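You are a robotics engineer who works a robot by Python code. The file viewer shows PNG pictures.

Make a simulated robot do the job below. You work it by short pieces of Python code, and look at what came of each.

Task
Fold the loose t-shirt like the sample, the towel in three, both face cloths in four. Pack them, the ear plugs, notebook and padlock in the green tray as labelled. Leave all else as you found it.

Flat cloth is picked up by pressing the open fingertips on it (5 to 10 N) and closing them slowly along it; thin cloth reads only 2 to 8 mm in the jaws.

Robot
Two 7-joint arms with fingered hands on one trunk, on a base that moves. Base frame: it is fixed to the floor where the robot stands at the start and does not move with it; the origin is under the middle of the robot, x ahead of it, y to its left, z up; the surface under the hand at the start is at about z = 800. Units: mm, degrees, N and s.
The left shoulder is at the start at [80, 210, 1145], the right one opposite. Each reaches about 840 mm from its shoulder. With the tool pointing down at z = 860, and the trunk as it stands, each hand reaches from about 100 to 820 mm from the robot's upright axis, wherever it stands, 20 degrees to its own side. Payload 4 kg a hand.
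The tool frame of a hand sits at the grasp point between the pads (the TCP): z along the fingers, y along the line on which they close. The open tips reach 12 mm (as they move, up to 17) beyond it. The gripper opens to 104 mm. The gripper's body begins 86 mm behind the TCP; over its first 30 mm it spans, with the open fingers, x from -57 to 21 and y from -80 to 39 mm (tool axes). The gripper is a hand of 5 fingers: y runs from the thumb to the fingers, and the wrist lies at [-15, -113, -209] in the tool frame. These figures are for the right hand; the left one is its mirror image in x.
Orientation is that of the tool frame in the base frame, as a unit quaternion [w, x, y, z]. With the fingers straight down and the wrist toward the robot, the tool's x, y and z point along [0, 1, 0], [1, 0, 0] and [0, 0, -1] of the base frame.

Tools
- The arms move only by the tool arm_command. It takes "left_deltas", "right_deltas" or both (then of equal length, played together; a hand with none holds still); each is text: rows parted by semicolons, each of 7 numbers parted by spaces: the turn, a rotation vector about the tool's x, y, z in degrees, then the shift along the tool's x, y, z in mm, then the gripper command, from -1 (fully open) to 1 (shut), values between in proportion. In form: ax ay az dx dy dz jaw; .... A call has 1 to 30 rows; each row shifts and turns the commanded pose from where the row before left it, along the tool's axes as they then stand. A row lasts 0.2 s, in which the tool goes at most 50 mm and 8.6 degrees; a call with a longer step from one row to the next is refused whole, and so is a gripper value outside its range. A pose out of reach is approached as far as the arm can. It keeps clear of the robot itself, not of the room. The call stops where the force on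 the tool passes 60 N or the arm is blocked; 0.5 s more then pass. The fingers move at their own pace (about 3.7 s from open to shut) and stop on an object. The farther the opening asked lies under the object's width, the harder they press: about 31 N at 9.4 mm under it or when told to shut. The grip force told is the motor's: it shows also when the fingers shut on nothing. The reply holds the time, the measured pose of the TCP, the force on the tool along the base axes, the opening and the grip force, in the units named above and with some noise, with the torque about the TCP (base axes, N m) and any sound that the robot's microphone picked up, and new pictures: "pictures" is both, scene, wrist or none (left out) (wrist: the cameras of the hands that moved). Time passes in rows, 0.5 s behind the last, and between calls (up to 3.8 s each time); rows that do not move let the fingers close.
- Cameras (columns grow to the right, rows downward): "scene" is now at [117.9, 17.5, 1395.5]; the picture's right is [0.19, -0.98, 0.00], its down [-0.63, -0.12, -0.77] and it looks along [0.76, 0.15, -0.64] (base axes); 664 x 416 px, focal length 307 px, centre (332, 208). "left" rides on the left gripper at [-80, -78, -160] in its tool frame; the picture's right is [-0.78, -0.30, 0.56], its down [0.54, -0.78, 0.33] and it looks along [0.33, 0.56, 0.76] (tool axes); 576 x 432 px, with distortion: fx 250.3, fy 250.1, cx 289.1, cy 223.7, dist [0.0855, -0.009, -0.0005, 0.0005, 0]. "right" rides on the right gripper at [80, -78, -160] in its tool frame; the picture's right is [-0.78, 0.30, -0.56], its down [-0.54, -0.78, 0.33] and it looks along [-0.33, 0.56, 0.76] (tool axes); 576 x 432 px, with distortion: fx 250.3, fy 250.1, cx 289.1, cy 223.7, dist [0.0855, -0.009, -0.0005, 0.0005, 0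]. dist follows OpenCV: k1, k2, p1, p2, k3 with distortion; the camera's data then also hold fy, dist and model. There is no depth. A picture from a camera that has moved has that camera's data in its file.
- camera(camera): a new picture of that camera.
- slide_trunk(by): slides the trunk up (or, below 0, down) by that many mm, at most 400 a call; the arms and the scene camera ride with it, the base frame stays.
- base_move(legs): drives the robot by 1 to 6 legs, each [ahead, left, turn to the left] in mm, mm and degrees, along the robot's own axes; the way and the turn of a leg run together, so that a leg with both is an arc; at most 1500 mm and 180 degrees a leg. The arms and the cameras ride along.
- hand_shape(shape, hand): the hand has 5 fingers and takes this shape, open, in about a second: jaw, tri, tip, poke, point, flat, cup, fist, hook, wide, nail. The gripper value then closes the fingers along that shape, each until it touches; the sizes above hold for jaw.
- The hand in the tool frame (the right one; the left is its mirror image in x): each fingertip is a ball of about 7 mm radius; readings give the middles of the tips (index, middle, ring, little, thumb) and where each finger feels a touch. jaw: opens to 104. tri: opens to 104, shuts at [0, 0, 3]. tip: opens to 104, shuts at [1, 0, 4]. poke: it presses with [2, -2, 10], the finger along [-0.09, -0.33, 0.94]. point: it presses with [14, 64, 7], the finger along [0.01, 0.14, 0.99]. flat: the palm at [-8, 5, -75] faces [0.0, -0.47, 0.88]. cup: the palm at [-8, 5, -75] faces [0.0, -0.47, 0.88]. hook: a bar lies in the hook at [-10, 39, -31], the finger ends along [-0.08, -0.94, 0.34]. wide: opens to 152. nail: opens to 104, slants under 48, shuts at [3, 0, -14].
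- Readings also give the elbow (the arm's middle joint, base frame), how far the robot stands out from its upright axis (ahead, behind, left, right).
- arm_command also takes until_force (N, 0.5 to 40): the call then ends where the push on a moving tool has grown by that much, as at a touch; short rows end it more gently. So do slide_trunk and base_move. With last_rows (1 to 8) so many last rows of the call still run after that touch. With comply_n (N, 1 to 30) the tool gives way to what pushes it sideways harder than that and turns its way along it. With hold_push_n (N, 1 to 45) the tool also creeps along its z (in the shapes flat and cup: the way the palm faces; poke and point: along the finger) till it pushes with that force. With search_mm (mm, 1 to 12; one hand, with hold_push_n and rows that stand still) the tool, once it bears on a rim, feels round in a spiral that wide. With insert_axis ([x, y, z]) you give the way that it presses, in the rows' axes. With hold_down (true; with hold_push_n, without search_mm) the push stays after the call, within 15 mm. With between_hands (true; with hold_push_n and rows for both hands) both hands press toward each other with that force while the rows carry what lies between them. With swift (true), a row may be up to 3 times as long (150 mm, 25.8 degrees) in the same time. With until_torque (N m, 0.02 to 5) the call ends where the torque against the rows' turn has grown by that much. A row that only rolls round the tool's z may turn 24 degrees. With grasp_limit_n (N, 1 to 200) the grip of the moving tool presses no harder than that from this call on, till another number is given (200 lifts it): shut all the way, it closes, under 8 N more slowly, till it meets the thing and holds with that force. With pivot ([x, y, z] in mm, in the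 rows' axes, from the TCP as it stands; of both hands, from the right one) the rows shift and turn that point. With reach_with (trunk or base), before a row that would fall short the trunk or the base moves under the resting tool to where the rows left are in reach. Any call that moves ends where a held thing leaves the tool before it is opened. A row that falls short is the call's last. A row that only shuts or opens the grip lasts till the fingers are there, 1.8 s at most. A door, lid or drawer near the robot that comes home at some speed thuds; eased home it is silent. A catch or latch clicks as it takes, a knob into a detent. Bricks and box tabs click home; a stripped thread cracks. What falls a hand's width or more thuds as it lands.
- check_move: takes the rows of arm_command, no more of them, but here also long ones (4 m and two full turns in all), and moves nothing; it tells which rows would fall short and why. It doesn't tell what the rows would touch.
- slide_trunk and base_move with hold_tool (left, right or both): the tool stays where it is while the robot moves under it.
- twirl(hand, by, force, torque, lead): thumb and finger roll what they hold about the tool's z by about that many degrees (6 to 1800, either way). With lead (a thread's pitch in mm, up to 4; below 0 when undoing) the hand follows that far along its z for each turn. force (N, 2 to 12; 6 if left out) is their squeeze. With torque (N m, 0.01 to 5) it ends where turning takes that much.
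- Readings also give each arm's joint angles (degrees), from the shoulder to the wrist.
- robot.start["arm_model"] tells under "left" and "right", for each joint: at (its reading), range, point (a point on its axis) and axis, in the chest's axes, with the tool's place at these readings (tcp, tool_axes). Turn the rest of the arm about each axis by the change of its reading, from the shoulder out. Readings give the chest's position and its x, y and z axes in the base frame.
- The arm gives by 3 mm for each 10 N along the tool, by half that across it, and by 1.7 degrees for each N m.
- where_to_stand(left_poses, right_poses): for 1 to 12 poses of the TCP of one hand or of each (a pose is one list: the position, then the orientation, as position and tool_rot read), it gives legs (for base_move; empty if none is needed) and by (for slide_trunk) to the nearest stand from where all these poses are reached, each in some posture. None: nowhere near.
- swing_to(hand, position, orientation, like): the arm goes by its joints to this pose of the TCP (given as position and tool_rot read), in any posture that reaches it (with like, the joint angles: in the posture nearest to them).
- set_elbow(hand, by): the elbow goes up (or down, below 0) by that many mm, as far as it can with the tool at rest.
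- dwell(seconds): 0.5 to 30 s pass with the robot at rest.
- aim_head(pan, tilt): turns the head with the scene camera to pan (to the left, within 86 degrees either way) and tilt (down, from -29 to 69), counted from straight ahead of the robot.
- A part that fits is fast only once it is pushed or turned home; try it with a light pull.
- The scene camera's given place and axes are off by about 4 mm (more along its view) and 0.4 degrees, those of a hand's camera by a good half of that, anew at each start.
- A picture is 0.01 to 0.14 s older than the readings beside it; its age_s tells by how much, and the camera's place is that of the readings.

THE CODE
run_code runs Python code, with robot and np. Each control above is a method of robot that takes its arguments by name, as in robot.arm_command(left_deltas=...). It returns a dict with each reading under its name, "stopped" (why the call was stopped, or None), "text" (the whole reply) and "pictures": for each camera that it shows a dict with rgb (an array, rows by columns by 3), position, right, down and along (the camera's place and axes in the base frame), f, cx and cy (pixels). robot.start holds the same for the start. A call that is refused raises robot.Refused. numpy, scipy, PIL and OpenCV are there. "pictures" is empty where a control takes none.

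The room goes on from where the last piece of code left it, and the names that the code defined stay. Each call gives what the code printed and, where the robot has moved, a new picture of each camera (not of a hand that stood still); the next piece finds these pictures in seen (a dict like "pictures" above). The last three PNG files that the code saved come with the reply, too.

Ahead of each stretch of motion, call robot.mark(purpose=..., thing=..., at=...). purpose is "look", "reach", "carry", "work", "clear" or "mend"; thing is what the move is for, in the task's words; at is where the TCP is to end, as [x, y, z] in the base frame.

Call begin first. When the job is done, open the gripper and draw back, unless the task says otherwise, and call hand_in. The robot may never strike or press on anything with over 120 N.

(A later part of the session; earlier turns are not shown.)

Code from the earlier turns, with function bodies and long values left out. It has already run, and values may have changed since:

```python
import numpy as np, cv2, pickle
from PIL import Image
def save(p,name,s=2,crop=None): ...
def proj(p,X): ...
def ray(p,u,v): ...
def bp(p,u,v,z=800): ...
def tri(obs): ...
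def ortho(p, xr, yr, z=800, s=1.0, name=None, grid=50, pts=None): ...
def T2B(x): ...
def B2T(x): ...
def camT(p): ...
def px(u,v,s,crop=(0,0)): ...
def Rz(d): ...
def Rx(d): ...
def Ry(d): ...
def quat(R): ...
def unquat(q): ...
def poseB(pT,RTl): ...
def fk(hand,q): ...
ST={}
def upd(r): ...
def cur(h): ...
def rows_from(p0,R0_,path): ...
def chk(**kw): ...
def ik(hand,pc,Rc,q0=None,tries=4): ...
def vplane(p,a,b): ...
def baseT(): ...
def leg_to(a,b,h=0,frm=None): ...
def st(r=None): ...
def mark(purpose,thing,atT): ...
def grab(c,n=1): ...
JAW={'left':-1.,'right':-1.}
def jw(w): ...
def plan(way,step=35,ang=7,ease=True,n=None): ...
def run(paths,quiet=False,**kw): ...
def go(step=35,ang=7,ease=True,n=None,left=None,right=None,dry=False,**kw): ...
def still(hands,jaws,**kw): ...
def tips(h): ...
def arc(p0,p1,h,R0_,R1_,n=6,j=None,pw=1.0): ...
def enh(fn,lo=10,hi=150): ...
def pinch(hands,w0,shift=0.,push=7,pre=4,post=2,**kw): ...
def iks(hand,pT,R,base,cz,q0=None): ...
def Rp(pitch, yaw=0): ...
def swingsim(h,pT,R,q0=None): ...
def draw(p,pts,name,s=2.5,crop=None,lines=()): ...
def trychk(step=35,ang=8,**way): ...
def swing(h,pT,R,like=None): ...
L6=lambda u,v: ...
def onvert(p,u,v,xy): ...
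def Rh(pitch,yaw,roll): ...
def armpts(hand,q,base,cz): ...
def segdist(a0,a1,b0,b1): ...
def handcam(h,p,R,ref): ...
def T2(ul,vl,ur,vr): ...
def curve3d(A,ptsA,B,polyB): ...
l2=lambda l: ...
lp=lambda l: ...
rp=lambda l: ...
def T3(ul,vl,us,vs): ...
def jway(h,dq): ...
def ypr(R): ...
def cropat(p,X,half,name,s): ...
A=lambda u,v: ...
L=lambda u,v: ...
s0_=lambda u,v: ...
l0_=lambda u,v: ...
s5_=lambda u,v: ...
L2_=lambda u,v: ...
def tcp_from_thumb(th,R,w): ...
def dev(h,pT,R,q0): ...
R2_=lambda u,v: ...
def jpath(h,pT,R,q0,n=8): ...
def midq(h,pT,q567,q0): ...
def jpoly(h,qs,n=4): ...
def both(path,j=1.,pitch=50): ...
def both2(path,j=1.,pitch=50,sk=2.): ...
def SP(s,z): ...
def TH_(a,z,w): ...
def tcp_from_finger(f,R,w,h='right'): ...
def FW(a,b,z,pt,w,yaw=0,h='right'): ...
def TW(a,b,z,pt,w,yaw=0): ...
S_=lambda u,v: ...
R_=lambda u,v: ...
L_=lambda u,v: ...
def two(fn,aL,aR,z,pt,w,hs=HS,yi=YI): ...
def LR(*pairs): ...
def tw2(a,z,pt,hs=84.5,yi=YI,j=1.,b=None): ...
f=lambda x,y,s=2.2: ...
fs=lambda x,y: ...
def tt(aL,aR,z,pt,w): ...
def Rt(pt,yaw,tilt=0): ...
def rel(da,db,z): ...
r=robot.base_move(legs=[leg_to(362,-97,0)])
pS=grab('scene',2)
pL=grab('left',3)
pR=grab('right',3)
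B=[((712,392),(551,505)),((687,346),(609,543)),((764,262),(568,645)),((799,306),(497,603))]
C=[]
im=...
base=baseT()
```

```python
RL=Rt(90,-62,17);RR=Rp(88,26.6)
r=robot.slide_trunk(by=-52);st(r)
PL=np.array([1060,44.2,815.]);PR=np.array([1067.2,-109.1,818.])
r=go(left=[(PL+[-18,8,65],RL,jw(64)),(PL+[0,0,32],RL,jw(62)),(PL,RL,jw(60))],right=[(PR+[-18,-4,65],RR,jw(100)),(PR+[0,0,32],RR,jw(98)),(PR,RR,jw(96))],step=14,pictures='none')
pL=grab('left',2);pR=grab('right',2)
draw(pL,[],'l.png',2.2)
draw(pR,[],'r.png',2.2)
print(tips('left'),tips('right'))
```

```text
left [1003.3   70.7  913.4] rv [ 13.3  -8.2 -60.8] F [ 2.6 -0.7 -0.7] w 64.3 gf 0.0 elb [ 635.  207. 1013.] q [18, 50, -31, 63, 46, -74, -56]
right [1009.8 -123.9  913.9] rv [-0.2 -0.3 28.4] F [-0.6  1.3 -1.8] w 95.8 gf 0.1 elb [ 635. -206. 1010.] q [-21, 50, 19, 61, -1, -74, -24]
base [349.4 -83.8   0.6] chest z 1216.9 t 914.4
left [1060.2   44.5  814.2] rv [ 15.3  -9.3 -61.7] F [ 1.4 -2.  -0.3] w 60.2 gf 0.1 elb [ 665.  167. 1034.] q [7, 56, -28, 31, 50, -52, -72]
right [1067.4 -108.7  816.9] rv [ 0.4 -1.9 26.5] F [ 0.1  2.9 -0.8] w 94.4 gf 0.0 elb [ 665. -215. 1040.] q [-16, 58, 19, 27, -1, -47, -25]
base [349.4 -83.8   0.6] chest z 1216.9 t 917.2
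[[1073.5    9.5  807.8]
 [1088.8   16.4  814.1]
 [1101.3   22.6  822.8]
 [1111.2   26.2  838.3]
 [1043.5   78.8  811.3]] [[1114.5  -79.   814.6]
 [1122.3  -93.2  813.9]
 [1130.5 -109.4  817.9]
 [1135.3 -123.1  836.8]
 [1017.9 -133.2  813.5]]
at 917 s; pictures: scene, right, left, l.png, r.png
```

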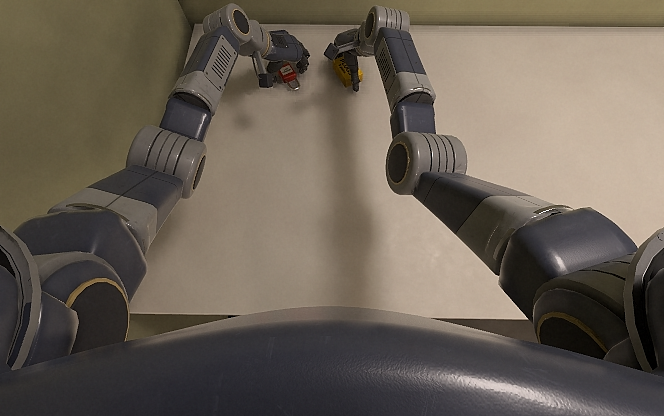

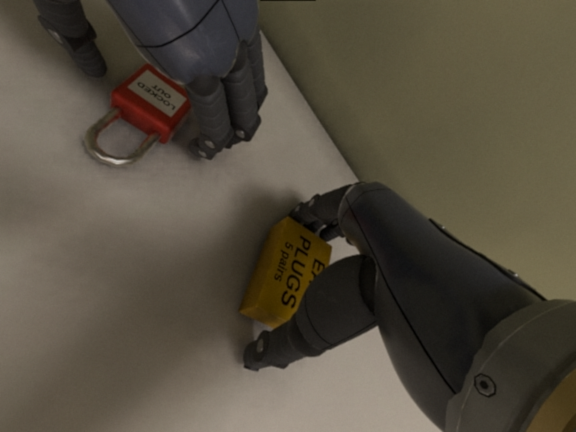

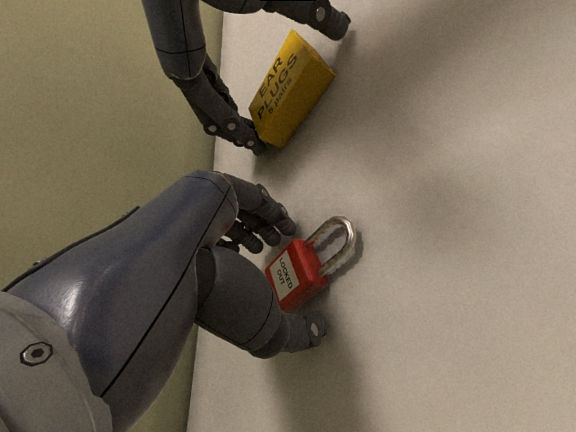

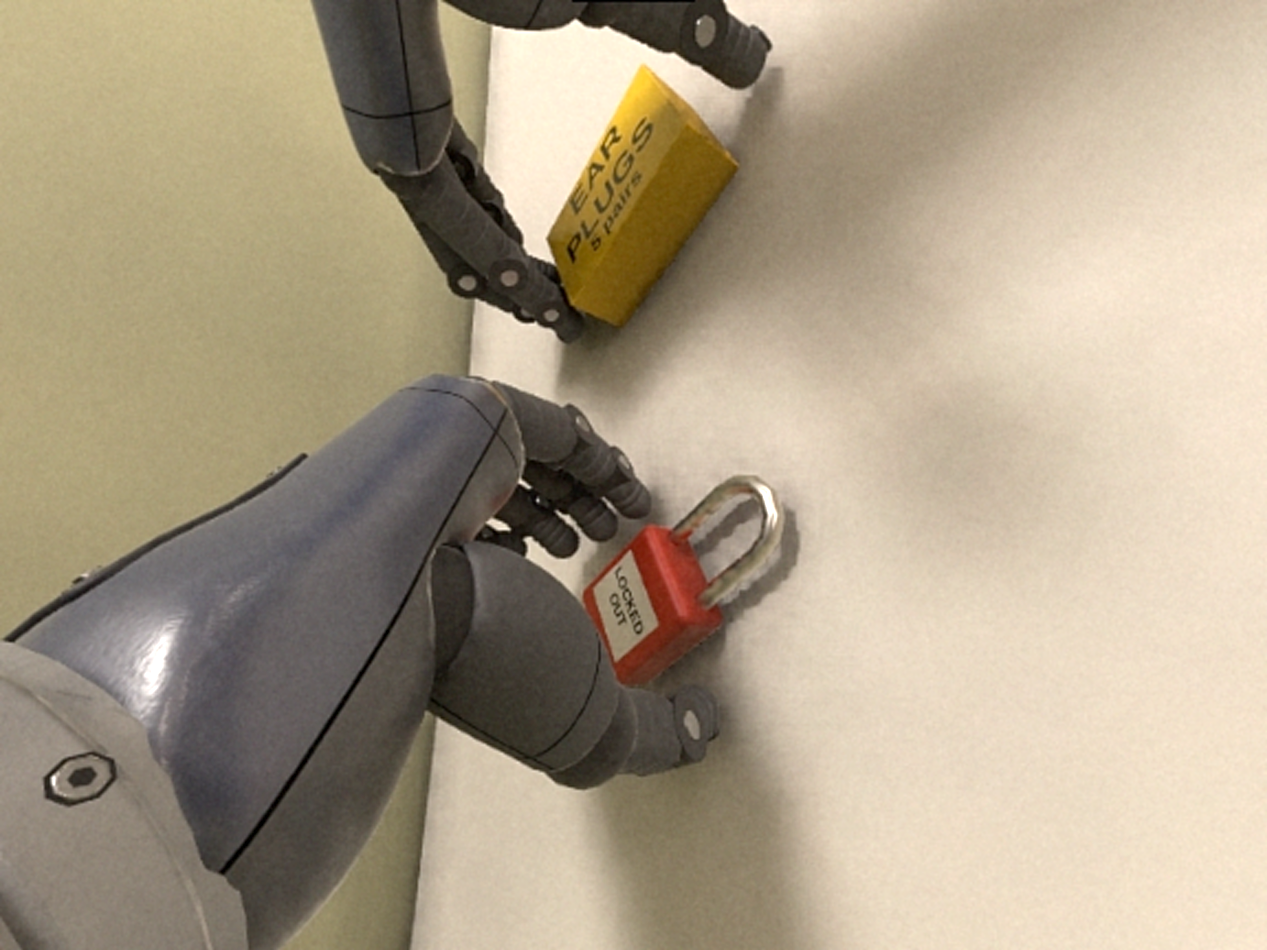

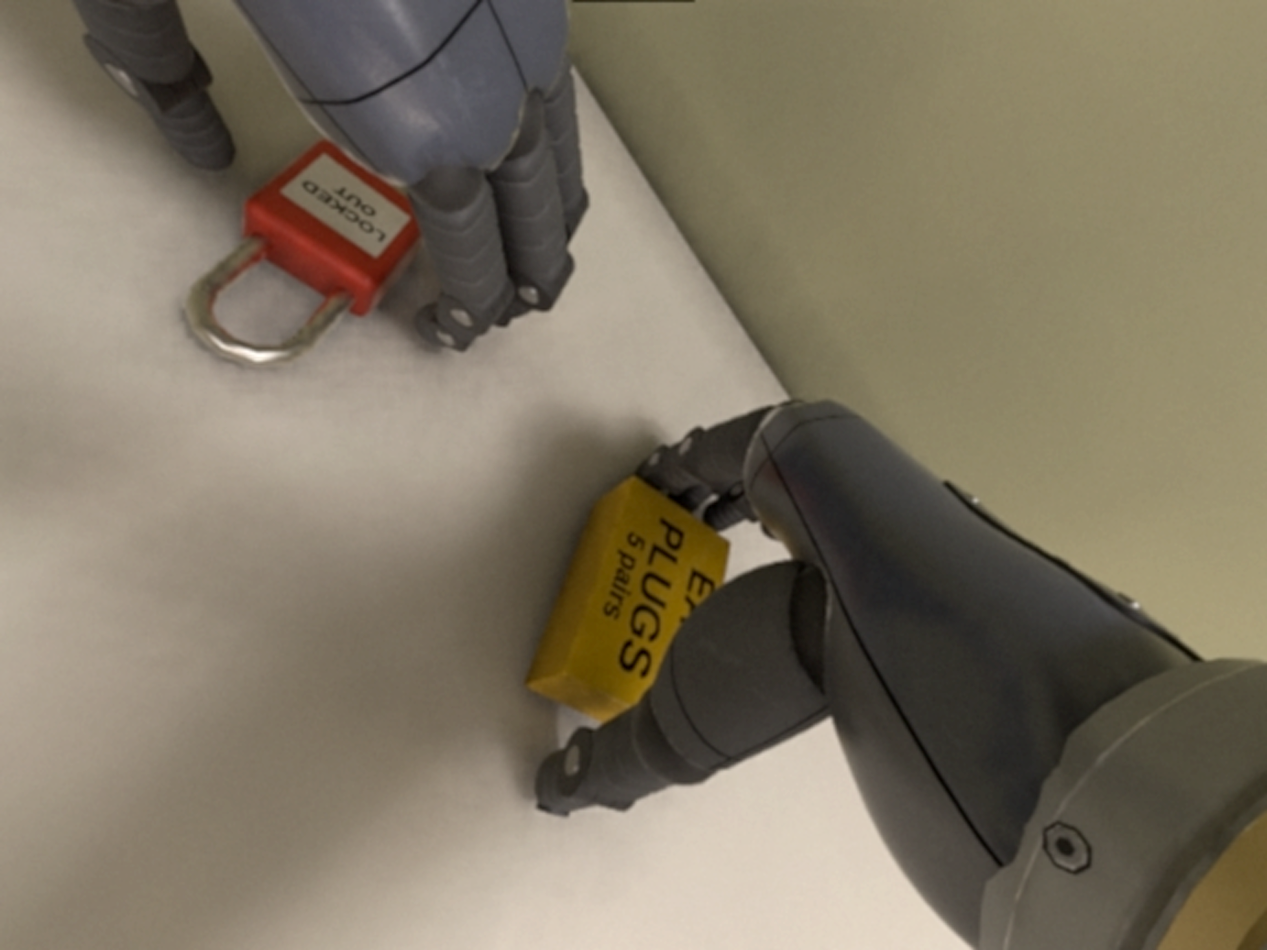

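```python
jl,jr=jw(22),jw(56)
r=robot.arm_command(left_deltas='; '.join(['0 0 0 0 0 0 %.3f'%jl]*3),right_deltas='; '.join(['0 0 0 0 0 0 %.3f'%jr]*3),grasp_limit_n=13,pictures='none')
JAW['left']=jl;JAW['right']=jr;st(r)
print(r['text'][:1500])
print(tips('left'),tips('right'))
```

```text
| left_touch: [[-5.8, 18.4, 3.6], [11.4, 16.7, 4.9], [25.7, 15.8, 2.5], -, [0.7, -19.6, 3.5]]
  | right_touch: [[6.1, 37.9, 3.9], [-11.3, 37.5, 2.9], [-28.3, 38.7, -0.5], -, [1.6, -35.9, 4.4]]
left [1060.4   44.5  814.3] rv [ 15.3  -9.3 -61.7] F [ 1.6 -2.  -0.2] w 34.0 gf 13.1 elb [ 665.  167. 1034.] q [7, 56, -28, 31, 50, -52, -72]
right [1067.5 -108.9  817. ] rv [ 0.4 -1.9 26.5] F [-0.4  2.6 -0.6] w 73.1 gf 12.5 elb [ 665. -215. 1040.] q [-16, 58, 19, 27, -1, -47, -25]
base [349.4 -83.8   0.6] chest z 1216.8 t 918.9
clock: 918.9
left_position: [1001.0, 352.6, 814.3]
left_tool_rot: [-0.056, 0.914, 0.377, 0.137]
left_ft_force: [2.1, -1.4, -0.2]
left_mean force: [1.93, -1.42, -0.17]
left_torque: [0.24, 0.2, -0.03]
left_grip_width: 34.0
left_grip_force: 13.1
left_shape: jaw
left_fingertips: [[-5.2, 22.9, 3.5], [10.8, 22.9, 3.9], [27.6, 20.8, -0.3], [43.1, 19.5, -12.0], [-1.5, -25.5, 2.6]]
left_touch: [[-5.8, 18.4, 3.6], [11.4, 16.7, 4.9], [25.7, 15.8, 2.5], -, [0.7, -19.6, 3.5]]
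left_joint angles: [6.6, 55.8, -28.0, 31.2, 50.2, -52.3, -71.8]
left_elbow: [587.0, 354.0, 1034.0]
right_position: [1052.7, 208.0, 817.0]
right_tool_rot: [0.007, 0.395, 0.919, 0.015]
right_ft_force: [-1.1, 2.4, -0.6]
right_mean force: [-1.04, 2.36, -0.63]
right_torque: [-0.21, -0.18, -0.13]
right_grip_width: 73.1
right_grip_force: 12.5
right_shape: jaw
right_fingertips: [[5.7, 41.2, 3.9], [-11.2, 43.0, 4.0], [-28.5, 42.4, 0.6], [-41.7, 40.7, -12.7], [1.4, -42.7, 3.6]]
right_touch: [[6.1, 37.9, 3.9], [-11.3, 37.5, 2.9], [-28.3, 38.7, -0.5], -, [1.6, -35.9, 4.4]]
right_joint angles: [-16.5, 57.5, 19.0, 27.1, -0.7, -46.8, -24.8]
right_elbow: [699.0, -11.0, 1040.0]
left joints allow a turn about the tool's z of: [10.0, -120.0]
right joints allow a turn about the tool's z of: [50.0, -20.0]
trunk travel left (down, up): [-592.0, 248.0]
robot x, y, heading: [358.6, 22.0, 17.6]
stands out: [790.0, 270.0, 310.0, 290.0]
chest position: [365.6, 24.7, 1216.8]
chest axes: [[0.9529, 0.3032, -0.0037], [-0.3032, 0.9529, -0.0004], [0
[[1067.6   22.4  809.5]
 [1081.2   29.6  813.8]
 [1093.3   38.4  822.7]
 [1102.8   44.9  838.4]
 [1047.9   66.8  811.4]] [[1101.9  -85.3  814.5]
 [1111.1  -99.7  814.4]
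 [1118.2 -115.5  817.8]
 [1122.1 -128.2  831.1]
 [1028.8 -126.6  812. ]]
at 919 s; pictures: scene, right, left
```

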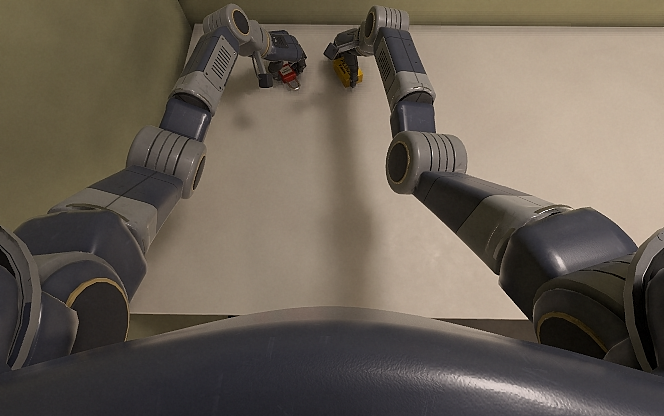

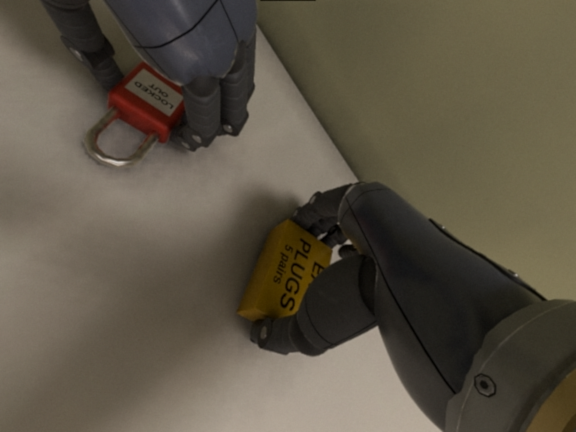

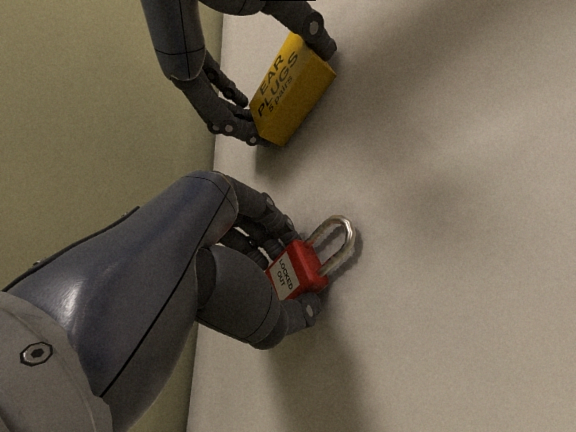

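```python
mark('carry','ear plugs and padlock',(559,-1640,822))
a0,b0,h0=baseT();Rb=Rz(h0)
RL2=Rt(90,-90,17);RR2=Rp(88,0)
r=go(left=[(PL+[-3,0,25],RL,jl),(PL+[-60,0,95],Rt(90,-68,17),jl),(rel(510,110,935),Rb@RL2,jl)],right=[(PR+[-3,0,25],RR,jr),(PR+[-60,-20,95],Rp(88,20),jr),(rel(495,-140,935),Rb@RR2,jr)],step=28,pictures='none')
print(ST['stands out'],leg_to(66,-1500,0))
```

```text
| left_touch: [[-6.2, 18.1, 3.5], [10.6, 17.7, 4.0], [25.8, 16.7, 3.8], -, [-0.8, -19.6, 3.0]]
  | right_touch: [[5.4, 38.1, 4.3], [-10.9, 38.2, 3.0], [-28.2, 37.8, 0.6], -, [1.5, -36.6, 4.4]]
left [857.8  30.4 935.1] rv [ 13.2 -13.2 -88.4] F [ 3.6 -1.  -2.1] w 33.5 gf 13.0 elb [572. 212. 966.] q [26, 36, -34, 93, 55, -94, -70]
right [ 844.9 -219.1  934.8] rv [ 0.3 -2.2  0.7] F [-0.6  2.6 -2.2] w 72.8 gf 13.0 elb [ 507. -241.  930.] q [-30, 21, 23, 112, -11, -91, 1]
base [349.4 -83.8   0.6] chest z 1216.8 t 921.7
[560.0, 270.0, 360.0, 300.0] [-290.7756490183131, -1414.6975838428364, -0.6000000000000014]
at 922 s; pictures: scene, right, left
```

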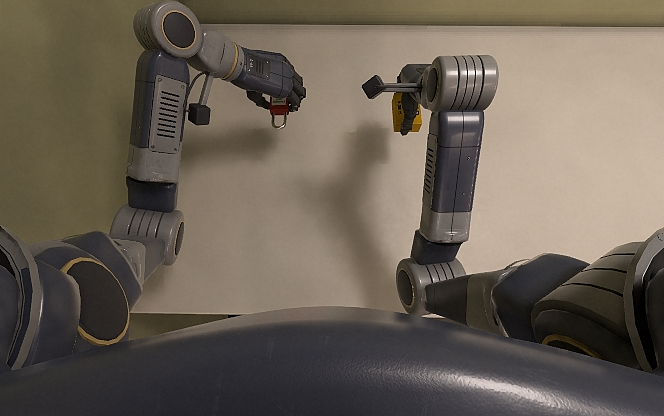

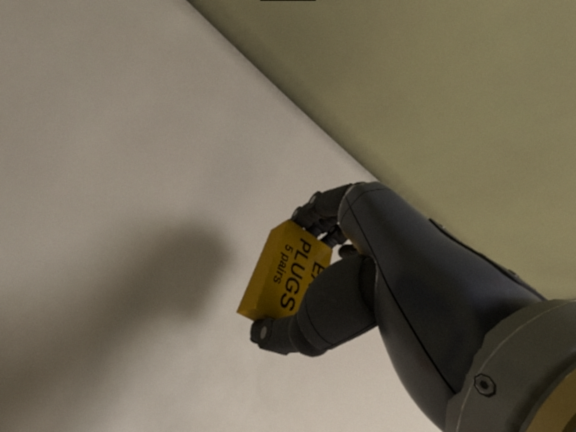

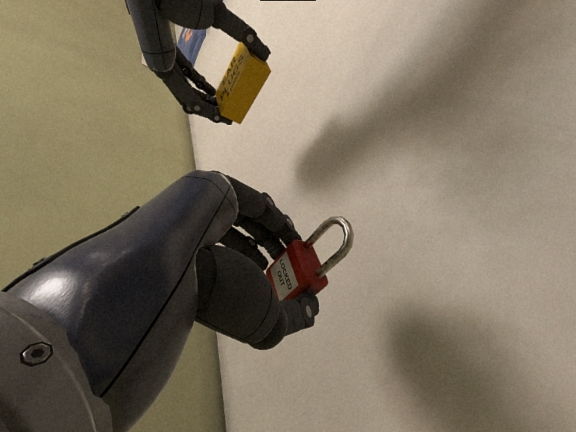

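```python
r=robot.base_move(legs=[leg_to(66,-1500,0)]);st(r)
print(r['stopped'],ST['stands out'])
pS=grab('scene',2);pL=grab('left',3);pR=grab('right',3)
ln=[((492,-1705,850),(492,-1400,850),(255,0,0)),((492,-1705,850),(934,-1705,850),(255,0,0)),((621,-1705,830),(621,-1400,830),(255,0,0)),((504,-1513,819),(609,-1513,819),(255,0,0))]
draw(pL,[],'l.png',2.2,lines=ln)
draw(pR,[],'r.png',2.2,lines=ln)
```

```text
| left_touch: [[-5.7, 17.5, 4.1], [10.8, 18.3, 4.0], [25.9, 17.6, 3.7], -, [0.3, -19.8, 2.9]]
  | right_touch: [[6.0, 37.9, 3.8], [-12.6, 38.5, 4.2], [-27.3, 37.7, -0.5], -, [-0.9, -36.2, 2.9]]
left [  587.6 -1411.9   935.3] rv [ 13.2 -13.1 -88.2] F [ 1.8 -0.4 -1.8] w 31.4 gf 13.3 elb [  301. -1231.   966.] q [26, 37, -34, 93, 55, -95, -70]
right [  575.8 -1661.8   935. ] rv [ 0.1 -2.1  0.9] F [ 0.1  2.4 -1.3] w 71.4 gf 13.2 elb [  238. -1684.   930.] q [-30, 21, 23, 112, -11, -92, 1]
base [ 8.5300e+01 -1.5267e+03  7.0000e-01] chest z 1216.8 t 929.3
None [560.0, 270.0, 360.0, 300.0]
at 929 s; pictures: scene, right, left, l.png, r.png
```

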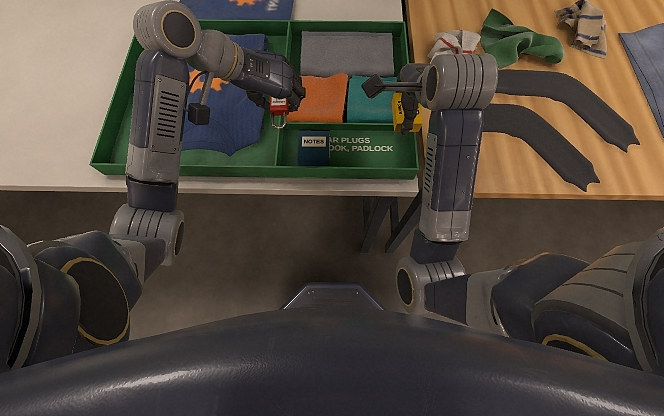

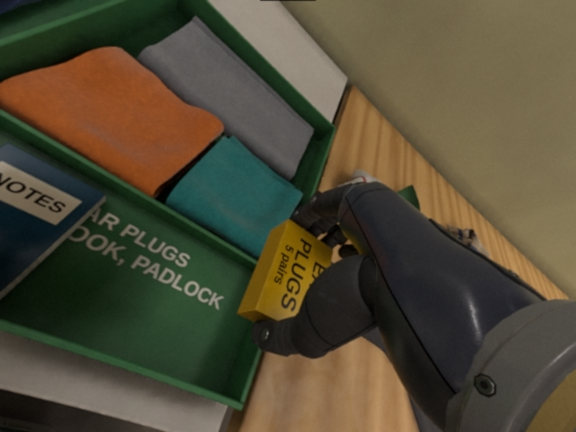

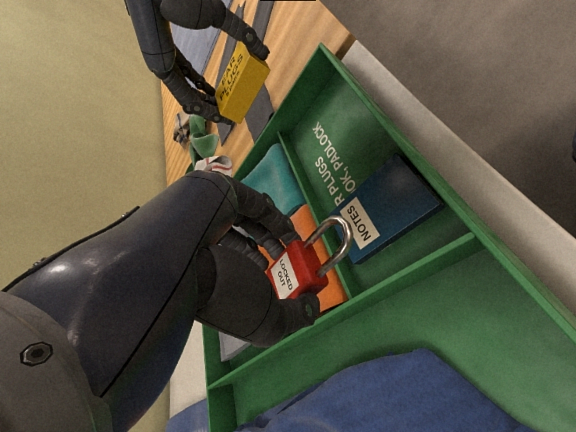

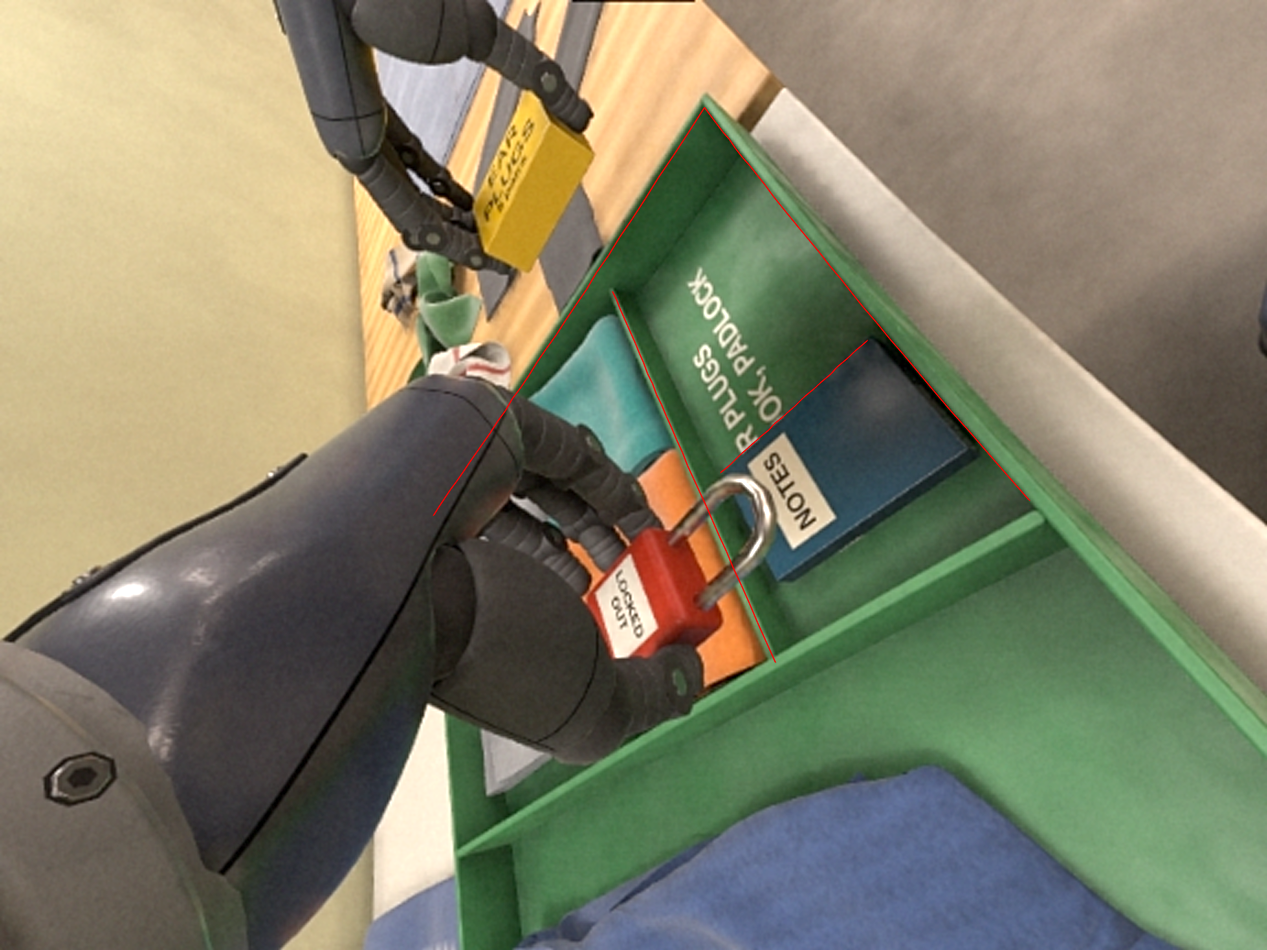

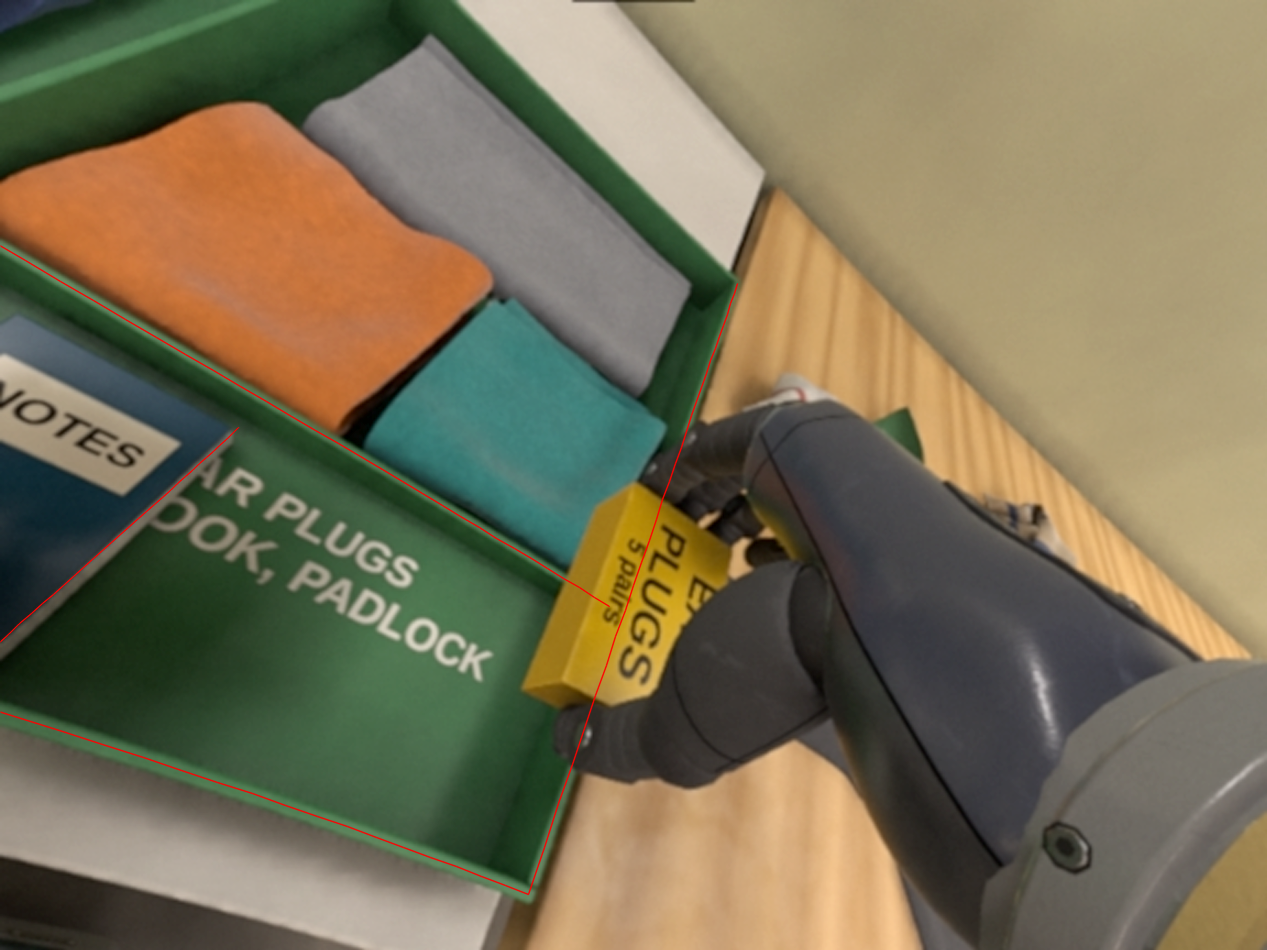

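```python
def bpb(p,u,v,b):
    d=ray(p,u,v);t=(b-p['position'][1])/d[1];return p['position']+t*d
c=cur('right')[0]
for n,uv,db in [('thumb tip',(592,113),0),('thumb knuckle',(560,68),0),('thumb up',(500,20),0),('index tip',(500,274),6),('index j1',(470,268),6),('index j2',(405,243),6),('index base',(352,172),6),('mcp',(330,155),6),('box bot near',(592,153),19),('box bot far',(526,271),19),('box top far',(484,250),19)]:
    print(n,(bpb(pL,*f(*uv),c[1]+db)-c).round(1))
print('front wall inner',bp(pR,*f(300,803),850).round(1),bp(pL,*f(800,225),850).round(1),'divider',bp(pR,*f(400,480),830).round(1))
print((tips('right')-c).round(1))
print(ST['right_grip_width'],ST['left_grip_width'],JAW)
```

```text
thumb tip [-52.4   0.   -7.5]
thumb knuckle [-59.2   0.   16. ]
thumb up [-58.9   0.   47.2]
index tip [47.3  6.  -2.1]
index j1 [52.   6.  15.1]
index j2 [54.8  6.  51.3]
index base [32.2  6.  83.4]
mcp [29.7  6.  93.4]
box bot near [-41.5  19.   -9.1]
box bot far [31.9 19.  -9.2]
box top far [31.7 19.  17.4]
front wall inner [  493.7 -1613.9   850. ] [  490.9 -1570.    850. ] divider [  621.1 -1577.4   830. ]
[[ 41.2   6.4  -2.4]
 [ 42.9 -11.4  -2.9]
 [ 42.9 -27.8   0.9]
 [ 40.9 -41.   14.1]
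 [-41.7  -0.8  -5.2]]
71.4 31.4 {'left': np.float64(0.5769230769230769), 'right': np.float64(-0.07692307692307687)}
at 929 s; pictures: none, as the robot has not moved
```

```python
mark('carry','ear plugs',(560,-1640,821))
r=go(right=[((562,-1643,895),RR2,jr),((560,-1640,868),RR2,jr),((560,-1640,850),RR2,jr)],step=18,pictures='none')
r=go(right=[((560,-1640,818.5),RR2,jr)],step=5,ease=False,until_force=6,pictures='none')
print(r['stopped'])
pL=grab('left',2);pR=grab('right',2)
draw(pL,[],'l.png',4,(200,0,480,210))
draw(pR,[],'r.png',2.2)
```

```text
| left_touch: [[-5.9, 18.2, 3.6], [10.3, 17.5, 4.5], [25.7, 15.8, 4.1], -, [0.4, -20.4, 3.1]]
  | right_touch: [[6.1, 37.9, 3.6], [-11.8, 37.8, 3.7], [-26.9, 37.5, 0.0], -, [0.8, -36.8, 3.3]]
left [  587.6 -1411.8   935.2] rv [ 13.2 -13.1 -88.2] F [ 1.8 -0.3 -1.8] w 31.4 gf 13.5 elb [  301. -1231.   966.] q [26, 37, -34, 93, 55, -95, -70]
right [  559.6 -1639.8   849.6] rv [ 0.1 -1.9 -0.1] F [ 0.3  2.7 -1.8] w 70.1 gf 13.0 elb [  178. -1719.   917.] q [-35, 8, 21, 107, -12, -76, 14]
base [ 8.5300e+01 -1.5267e+03  7.0000e-01] chest z 1216.8 t 931.2
STOPPED stopped in row 7 (right hand): the force on the tool changed by as much as was asked; the commanded pose now lies on the row's line, as far along as the tool got
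  | left_touch: [[-6.0, 18.5, 4.0], [9.8, 18.4, 4.0], [26.4, 17.7, 3.3], -, [-0.2, -19.6, 3.4]]
  | right_touch: [[5.5, 37.7, 4.3], [-11.4, 38.6, 3.8], [-28.2, 37.8, 0.2], -, [1.3, -36.7, 2.8]]
left [  587.6 -1411.8   935.2] rv [ 13.2 -13.1 -88.2] F [ 1.9 -0.6 -2. ] w 31.4 gf 13.4 elb [  302. -1231.   966.] q [26, 37, -34, 93, 55, -95, -70]
right [  560.  -1639.9   821.4] rv [-0.  -1.9 -0.1] F [0.8 3.1 0.3] w 69.6 gf 12.6 elb [  167. -1727.   916.] q [-35, 5, 21, 103, -12, -70, 15]
base [ 8.5300e+01 -1.5267e+03  7.0000e-01] chest z 1216.8 t 933.4
stopped in row 7 (right hand): the force on the tool changed by as much as was asked; the commanded pose now lies on the row's line, as far along as the tool got
at 933 s; pictures: scene, right, l.png, r.png
```

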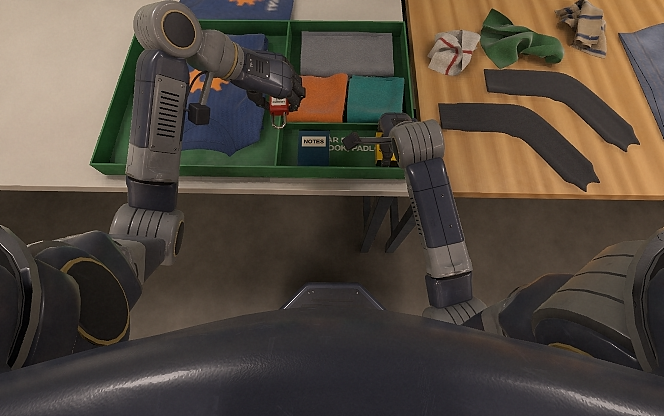

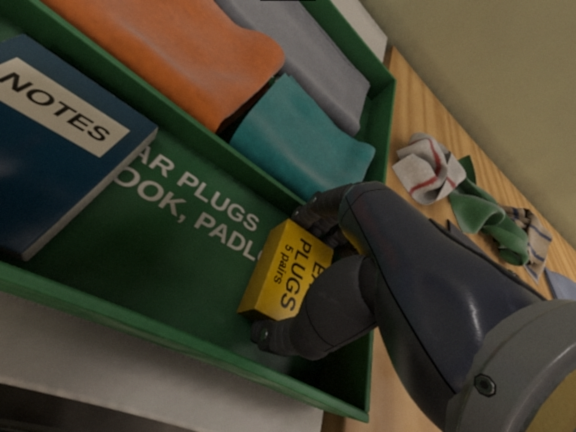

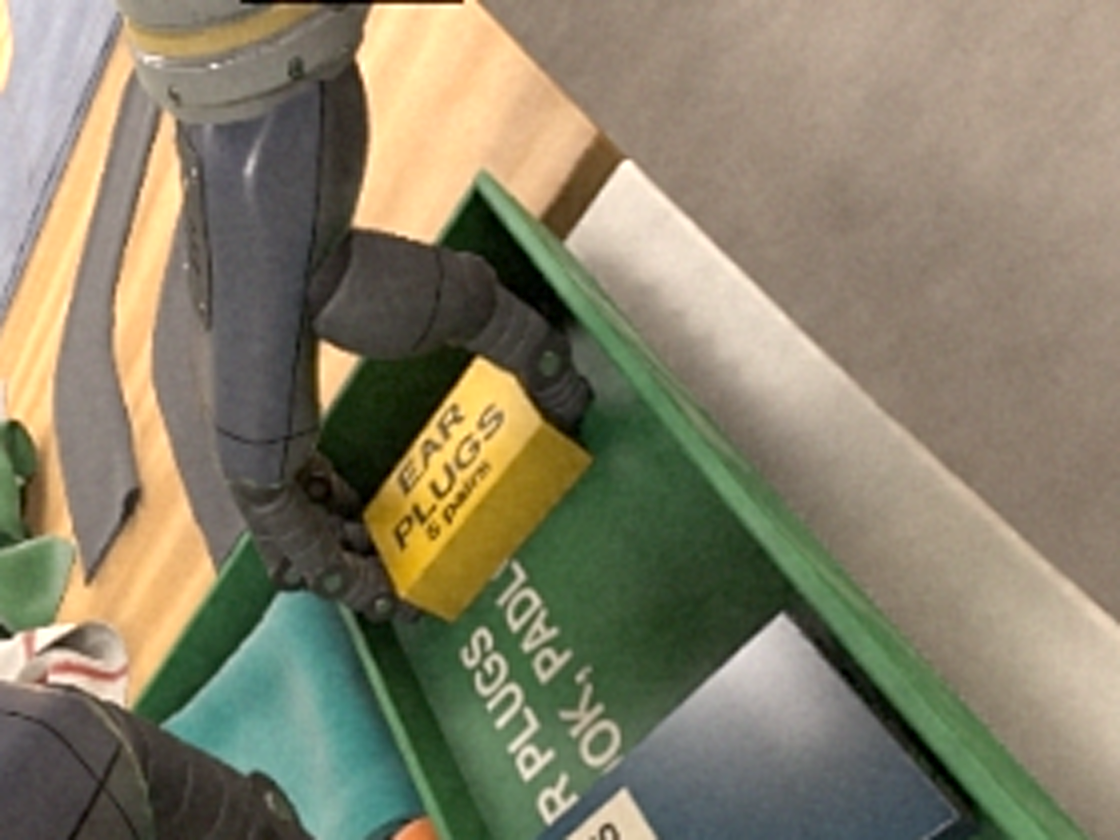

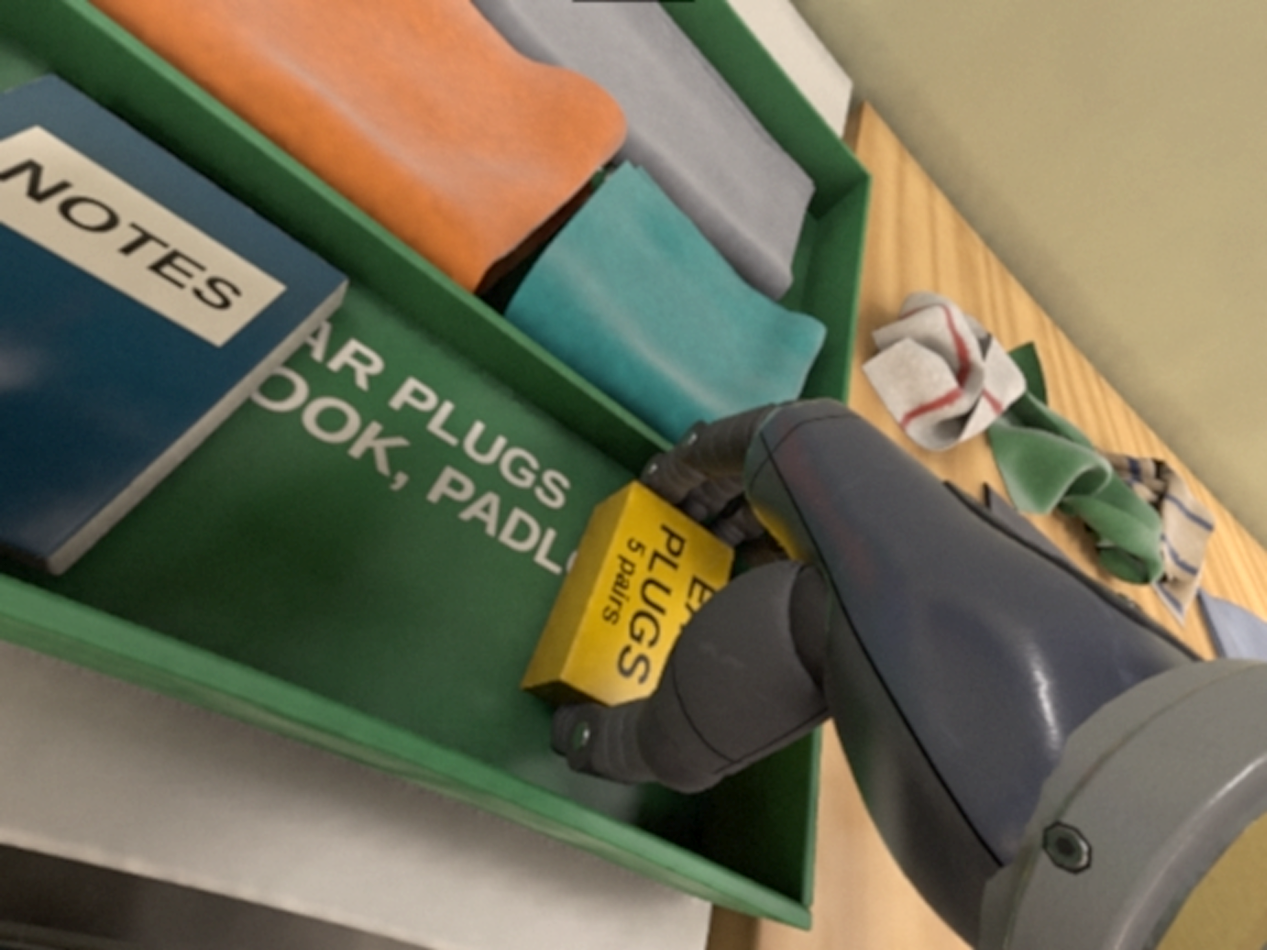

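```python
mark('clear','ear plugs',(548,-1735,945))
j=jw(82)
r=still(['right'],[j,j],pictures='none')
print(ST['right_grip_width'])
r=go(right=[((560,-1640,872),RR2,j)],step=13,pictures='none')
mark('carry','padlock',(572,-1566,818))
r=go(right=[((556,-1670,915),Rp(86,0),jw(84)),((548,-1740,945),Rp(80,0),jw(84))],left=[((580,-1480,925),RL2,jl),((572,-1566,880),RL2,jl)],step=22,pictures='none')
pL=grab('left',2);pR=grab('right',2)
draw(pL,[(572,-1566,804)],'l.png',2.2)
draw(pR,[(572,-1566,804)],'r.png',2.2)
```

```text
| left_touch: [[-6.0, 17.6, 3.9], [11.1, 17.0, 4.6], [26.0, 15.5, 4.1], -, [-0.9, -20.5, 3.0]]
  | right_touch: [-, [-10.9, 65.6, -8.1], -, -, -]
left [  587.3 -1411.7   935.3] rv [ 13.2 -13.1 -88.2] F [ 1.8 -0.6 -1.9] w 32.2 gf 12.5 elb [  302. -1231.   966.] q [26, 37, -34, 92, 55, -94, -70]
right [  558.4 -1639.7   820.5] rv [-0.  -1.9 -0.2] F [-3.1  2.5  0.7] w 81.8 gf 0.0 elb [  166. -1728.   916.] q [-35, 5, 20, 103, -12, -70, 16]
base [ 8.5200e+01 -1.5267e+03  7.0000e-01] chest z 1216.8 t 934.9
81.8
  | left_touch: [[-6.0, 17.7, 3.4], [10.1, 17.2, 4.0], [26.2, 16.1, 3.8], -, [-0.2, -19.8, 3.3]]
left [  587.6 -1411.7   935.2] rv [ 13.2 -13.1 -88.2] F [ 1.6 -0.5 -2. ] w 32.1 gf 13.0 elb [  301. -1231.   966.] q [26, 37, -34, 93, 55, -95, -70]
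right [  561.3 -1639.8   871.2] rv [-0.  -1.9  0.2] F [-0.1  1.4 -2.2] w 81.3 gf 0.1 elb [  190. -1711.   918.] q [-34, 10, 20, 109, -12, -80, 11]
base [ 8.5300e+01 -1.5267e+03  7.0000e-01] chest z 1216.8 t 936.9
  | left_touch: [[-6.3, 18.5, 3.7], [11.6, 17.2, 3.8], [27.1, 17.3, 3.4], -, [0.4, -19.9, 3.0]]
left [  572.2 -1565.7   879.7] rv [ 13.3 -13.5 -89.2] F [ 1.5  1.3 -1.2] w 32.1 gf 12.2 elb [  308. -1283.   958.] q [7, 33, -41, 87, 43, -76, -58]
right [  548.5 -1740.5   945.5] rv [ -0.2 -10.1   0.1] F [-1.   1.4 -1.5] w 83.4 gf 0.1 elb [  190. -1717.   918.] q [-21, 9, 28, 124, 1, -85, -8]
base [ 8.5300e+01 -1.5267e+03  7.0000e-01] chest z 1216.8 t 939.8
at 940 s; pictures: scene, right, left, l.png, r.png
```

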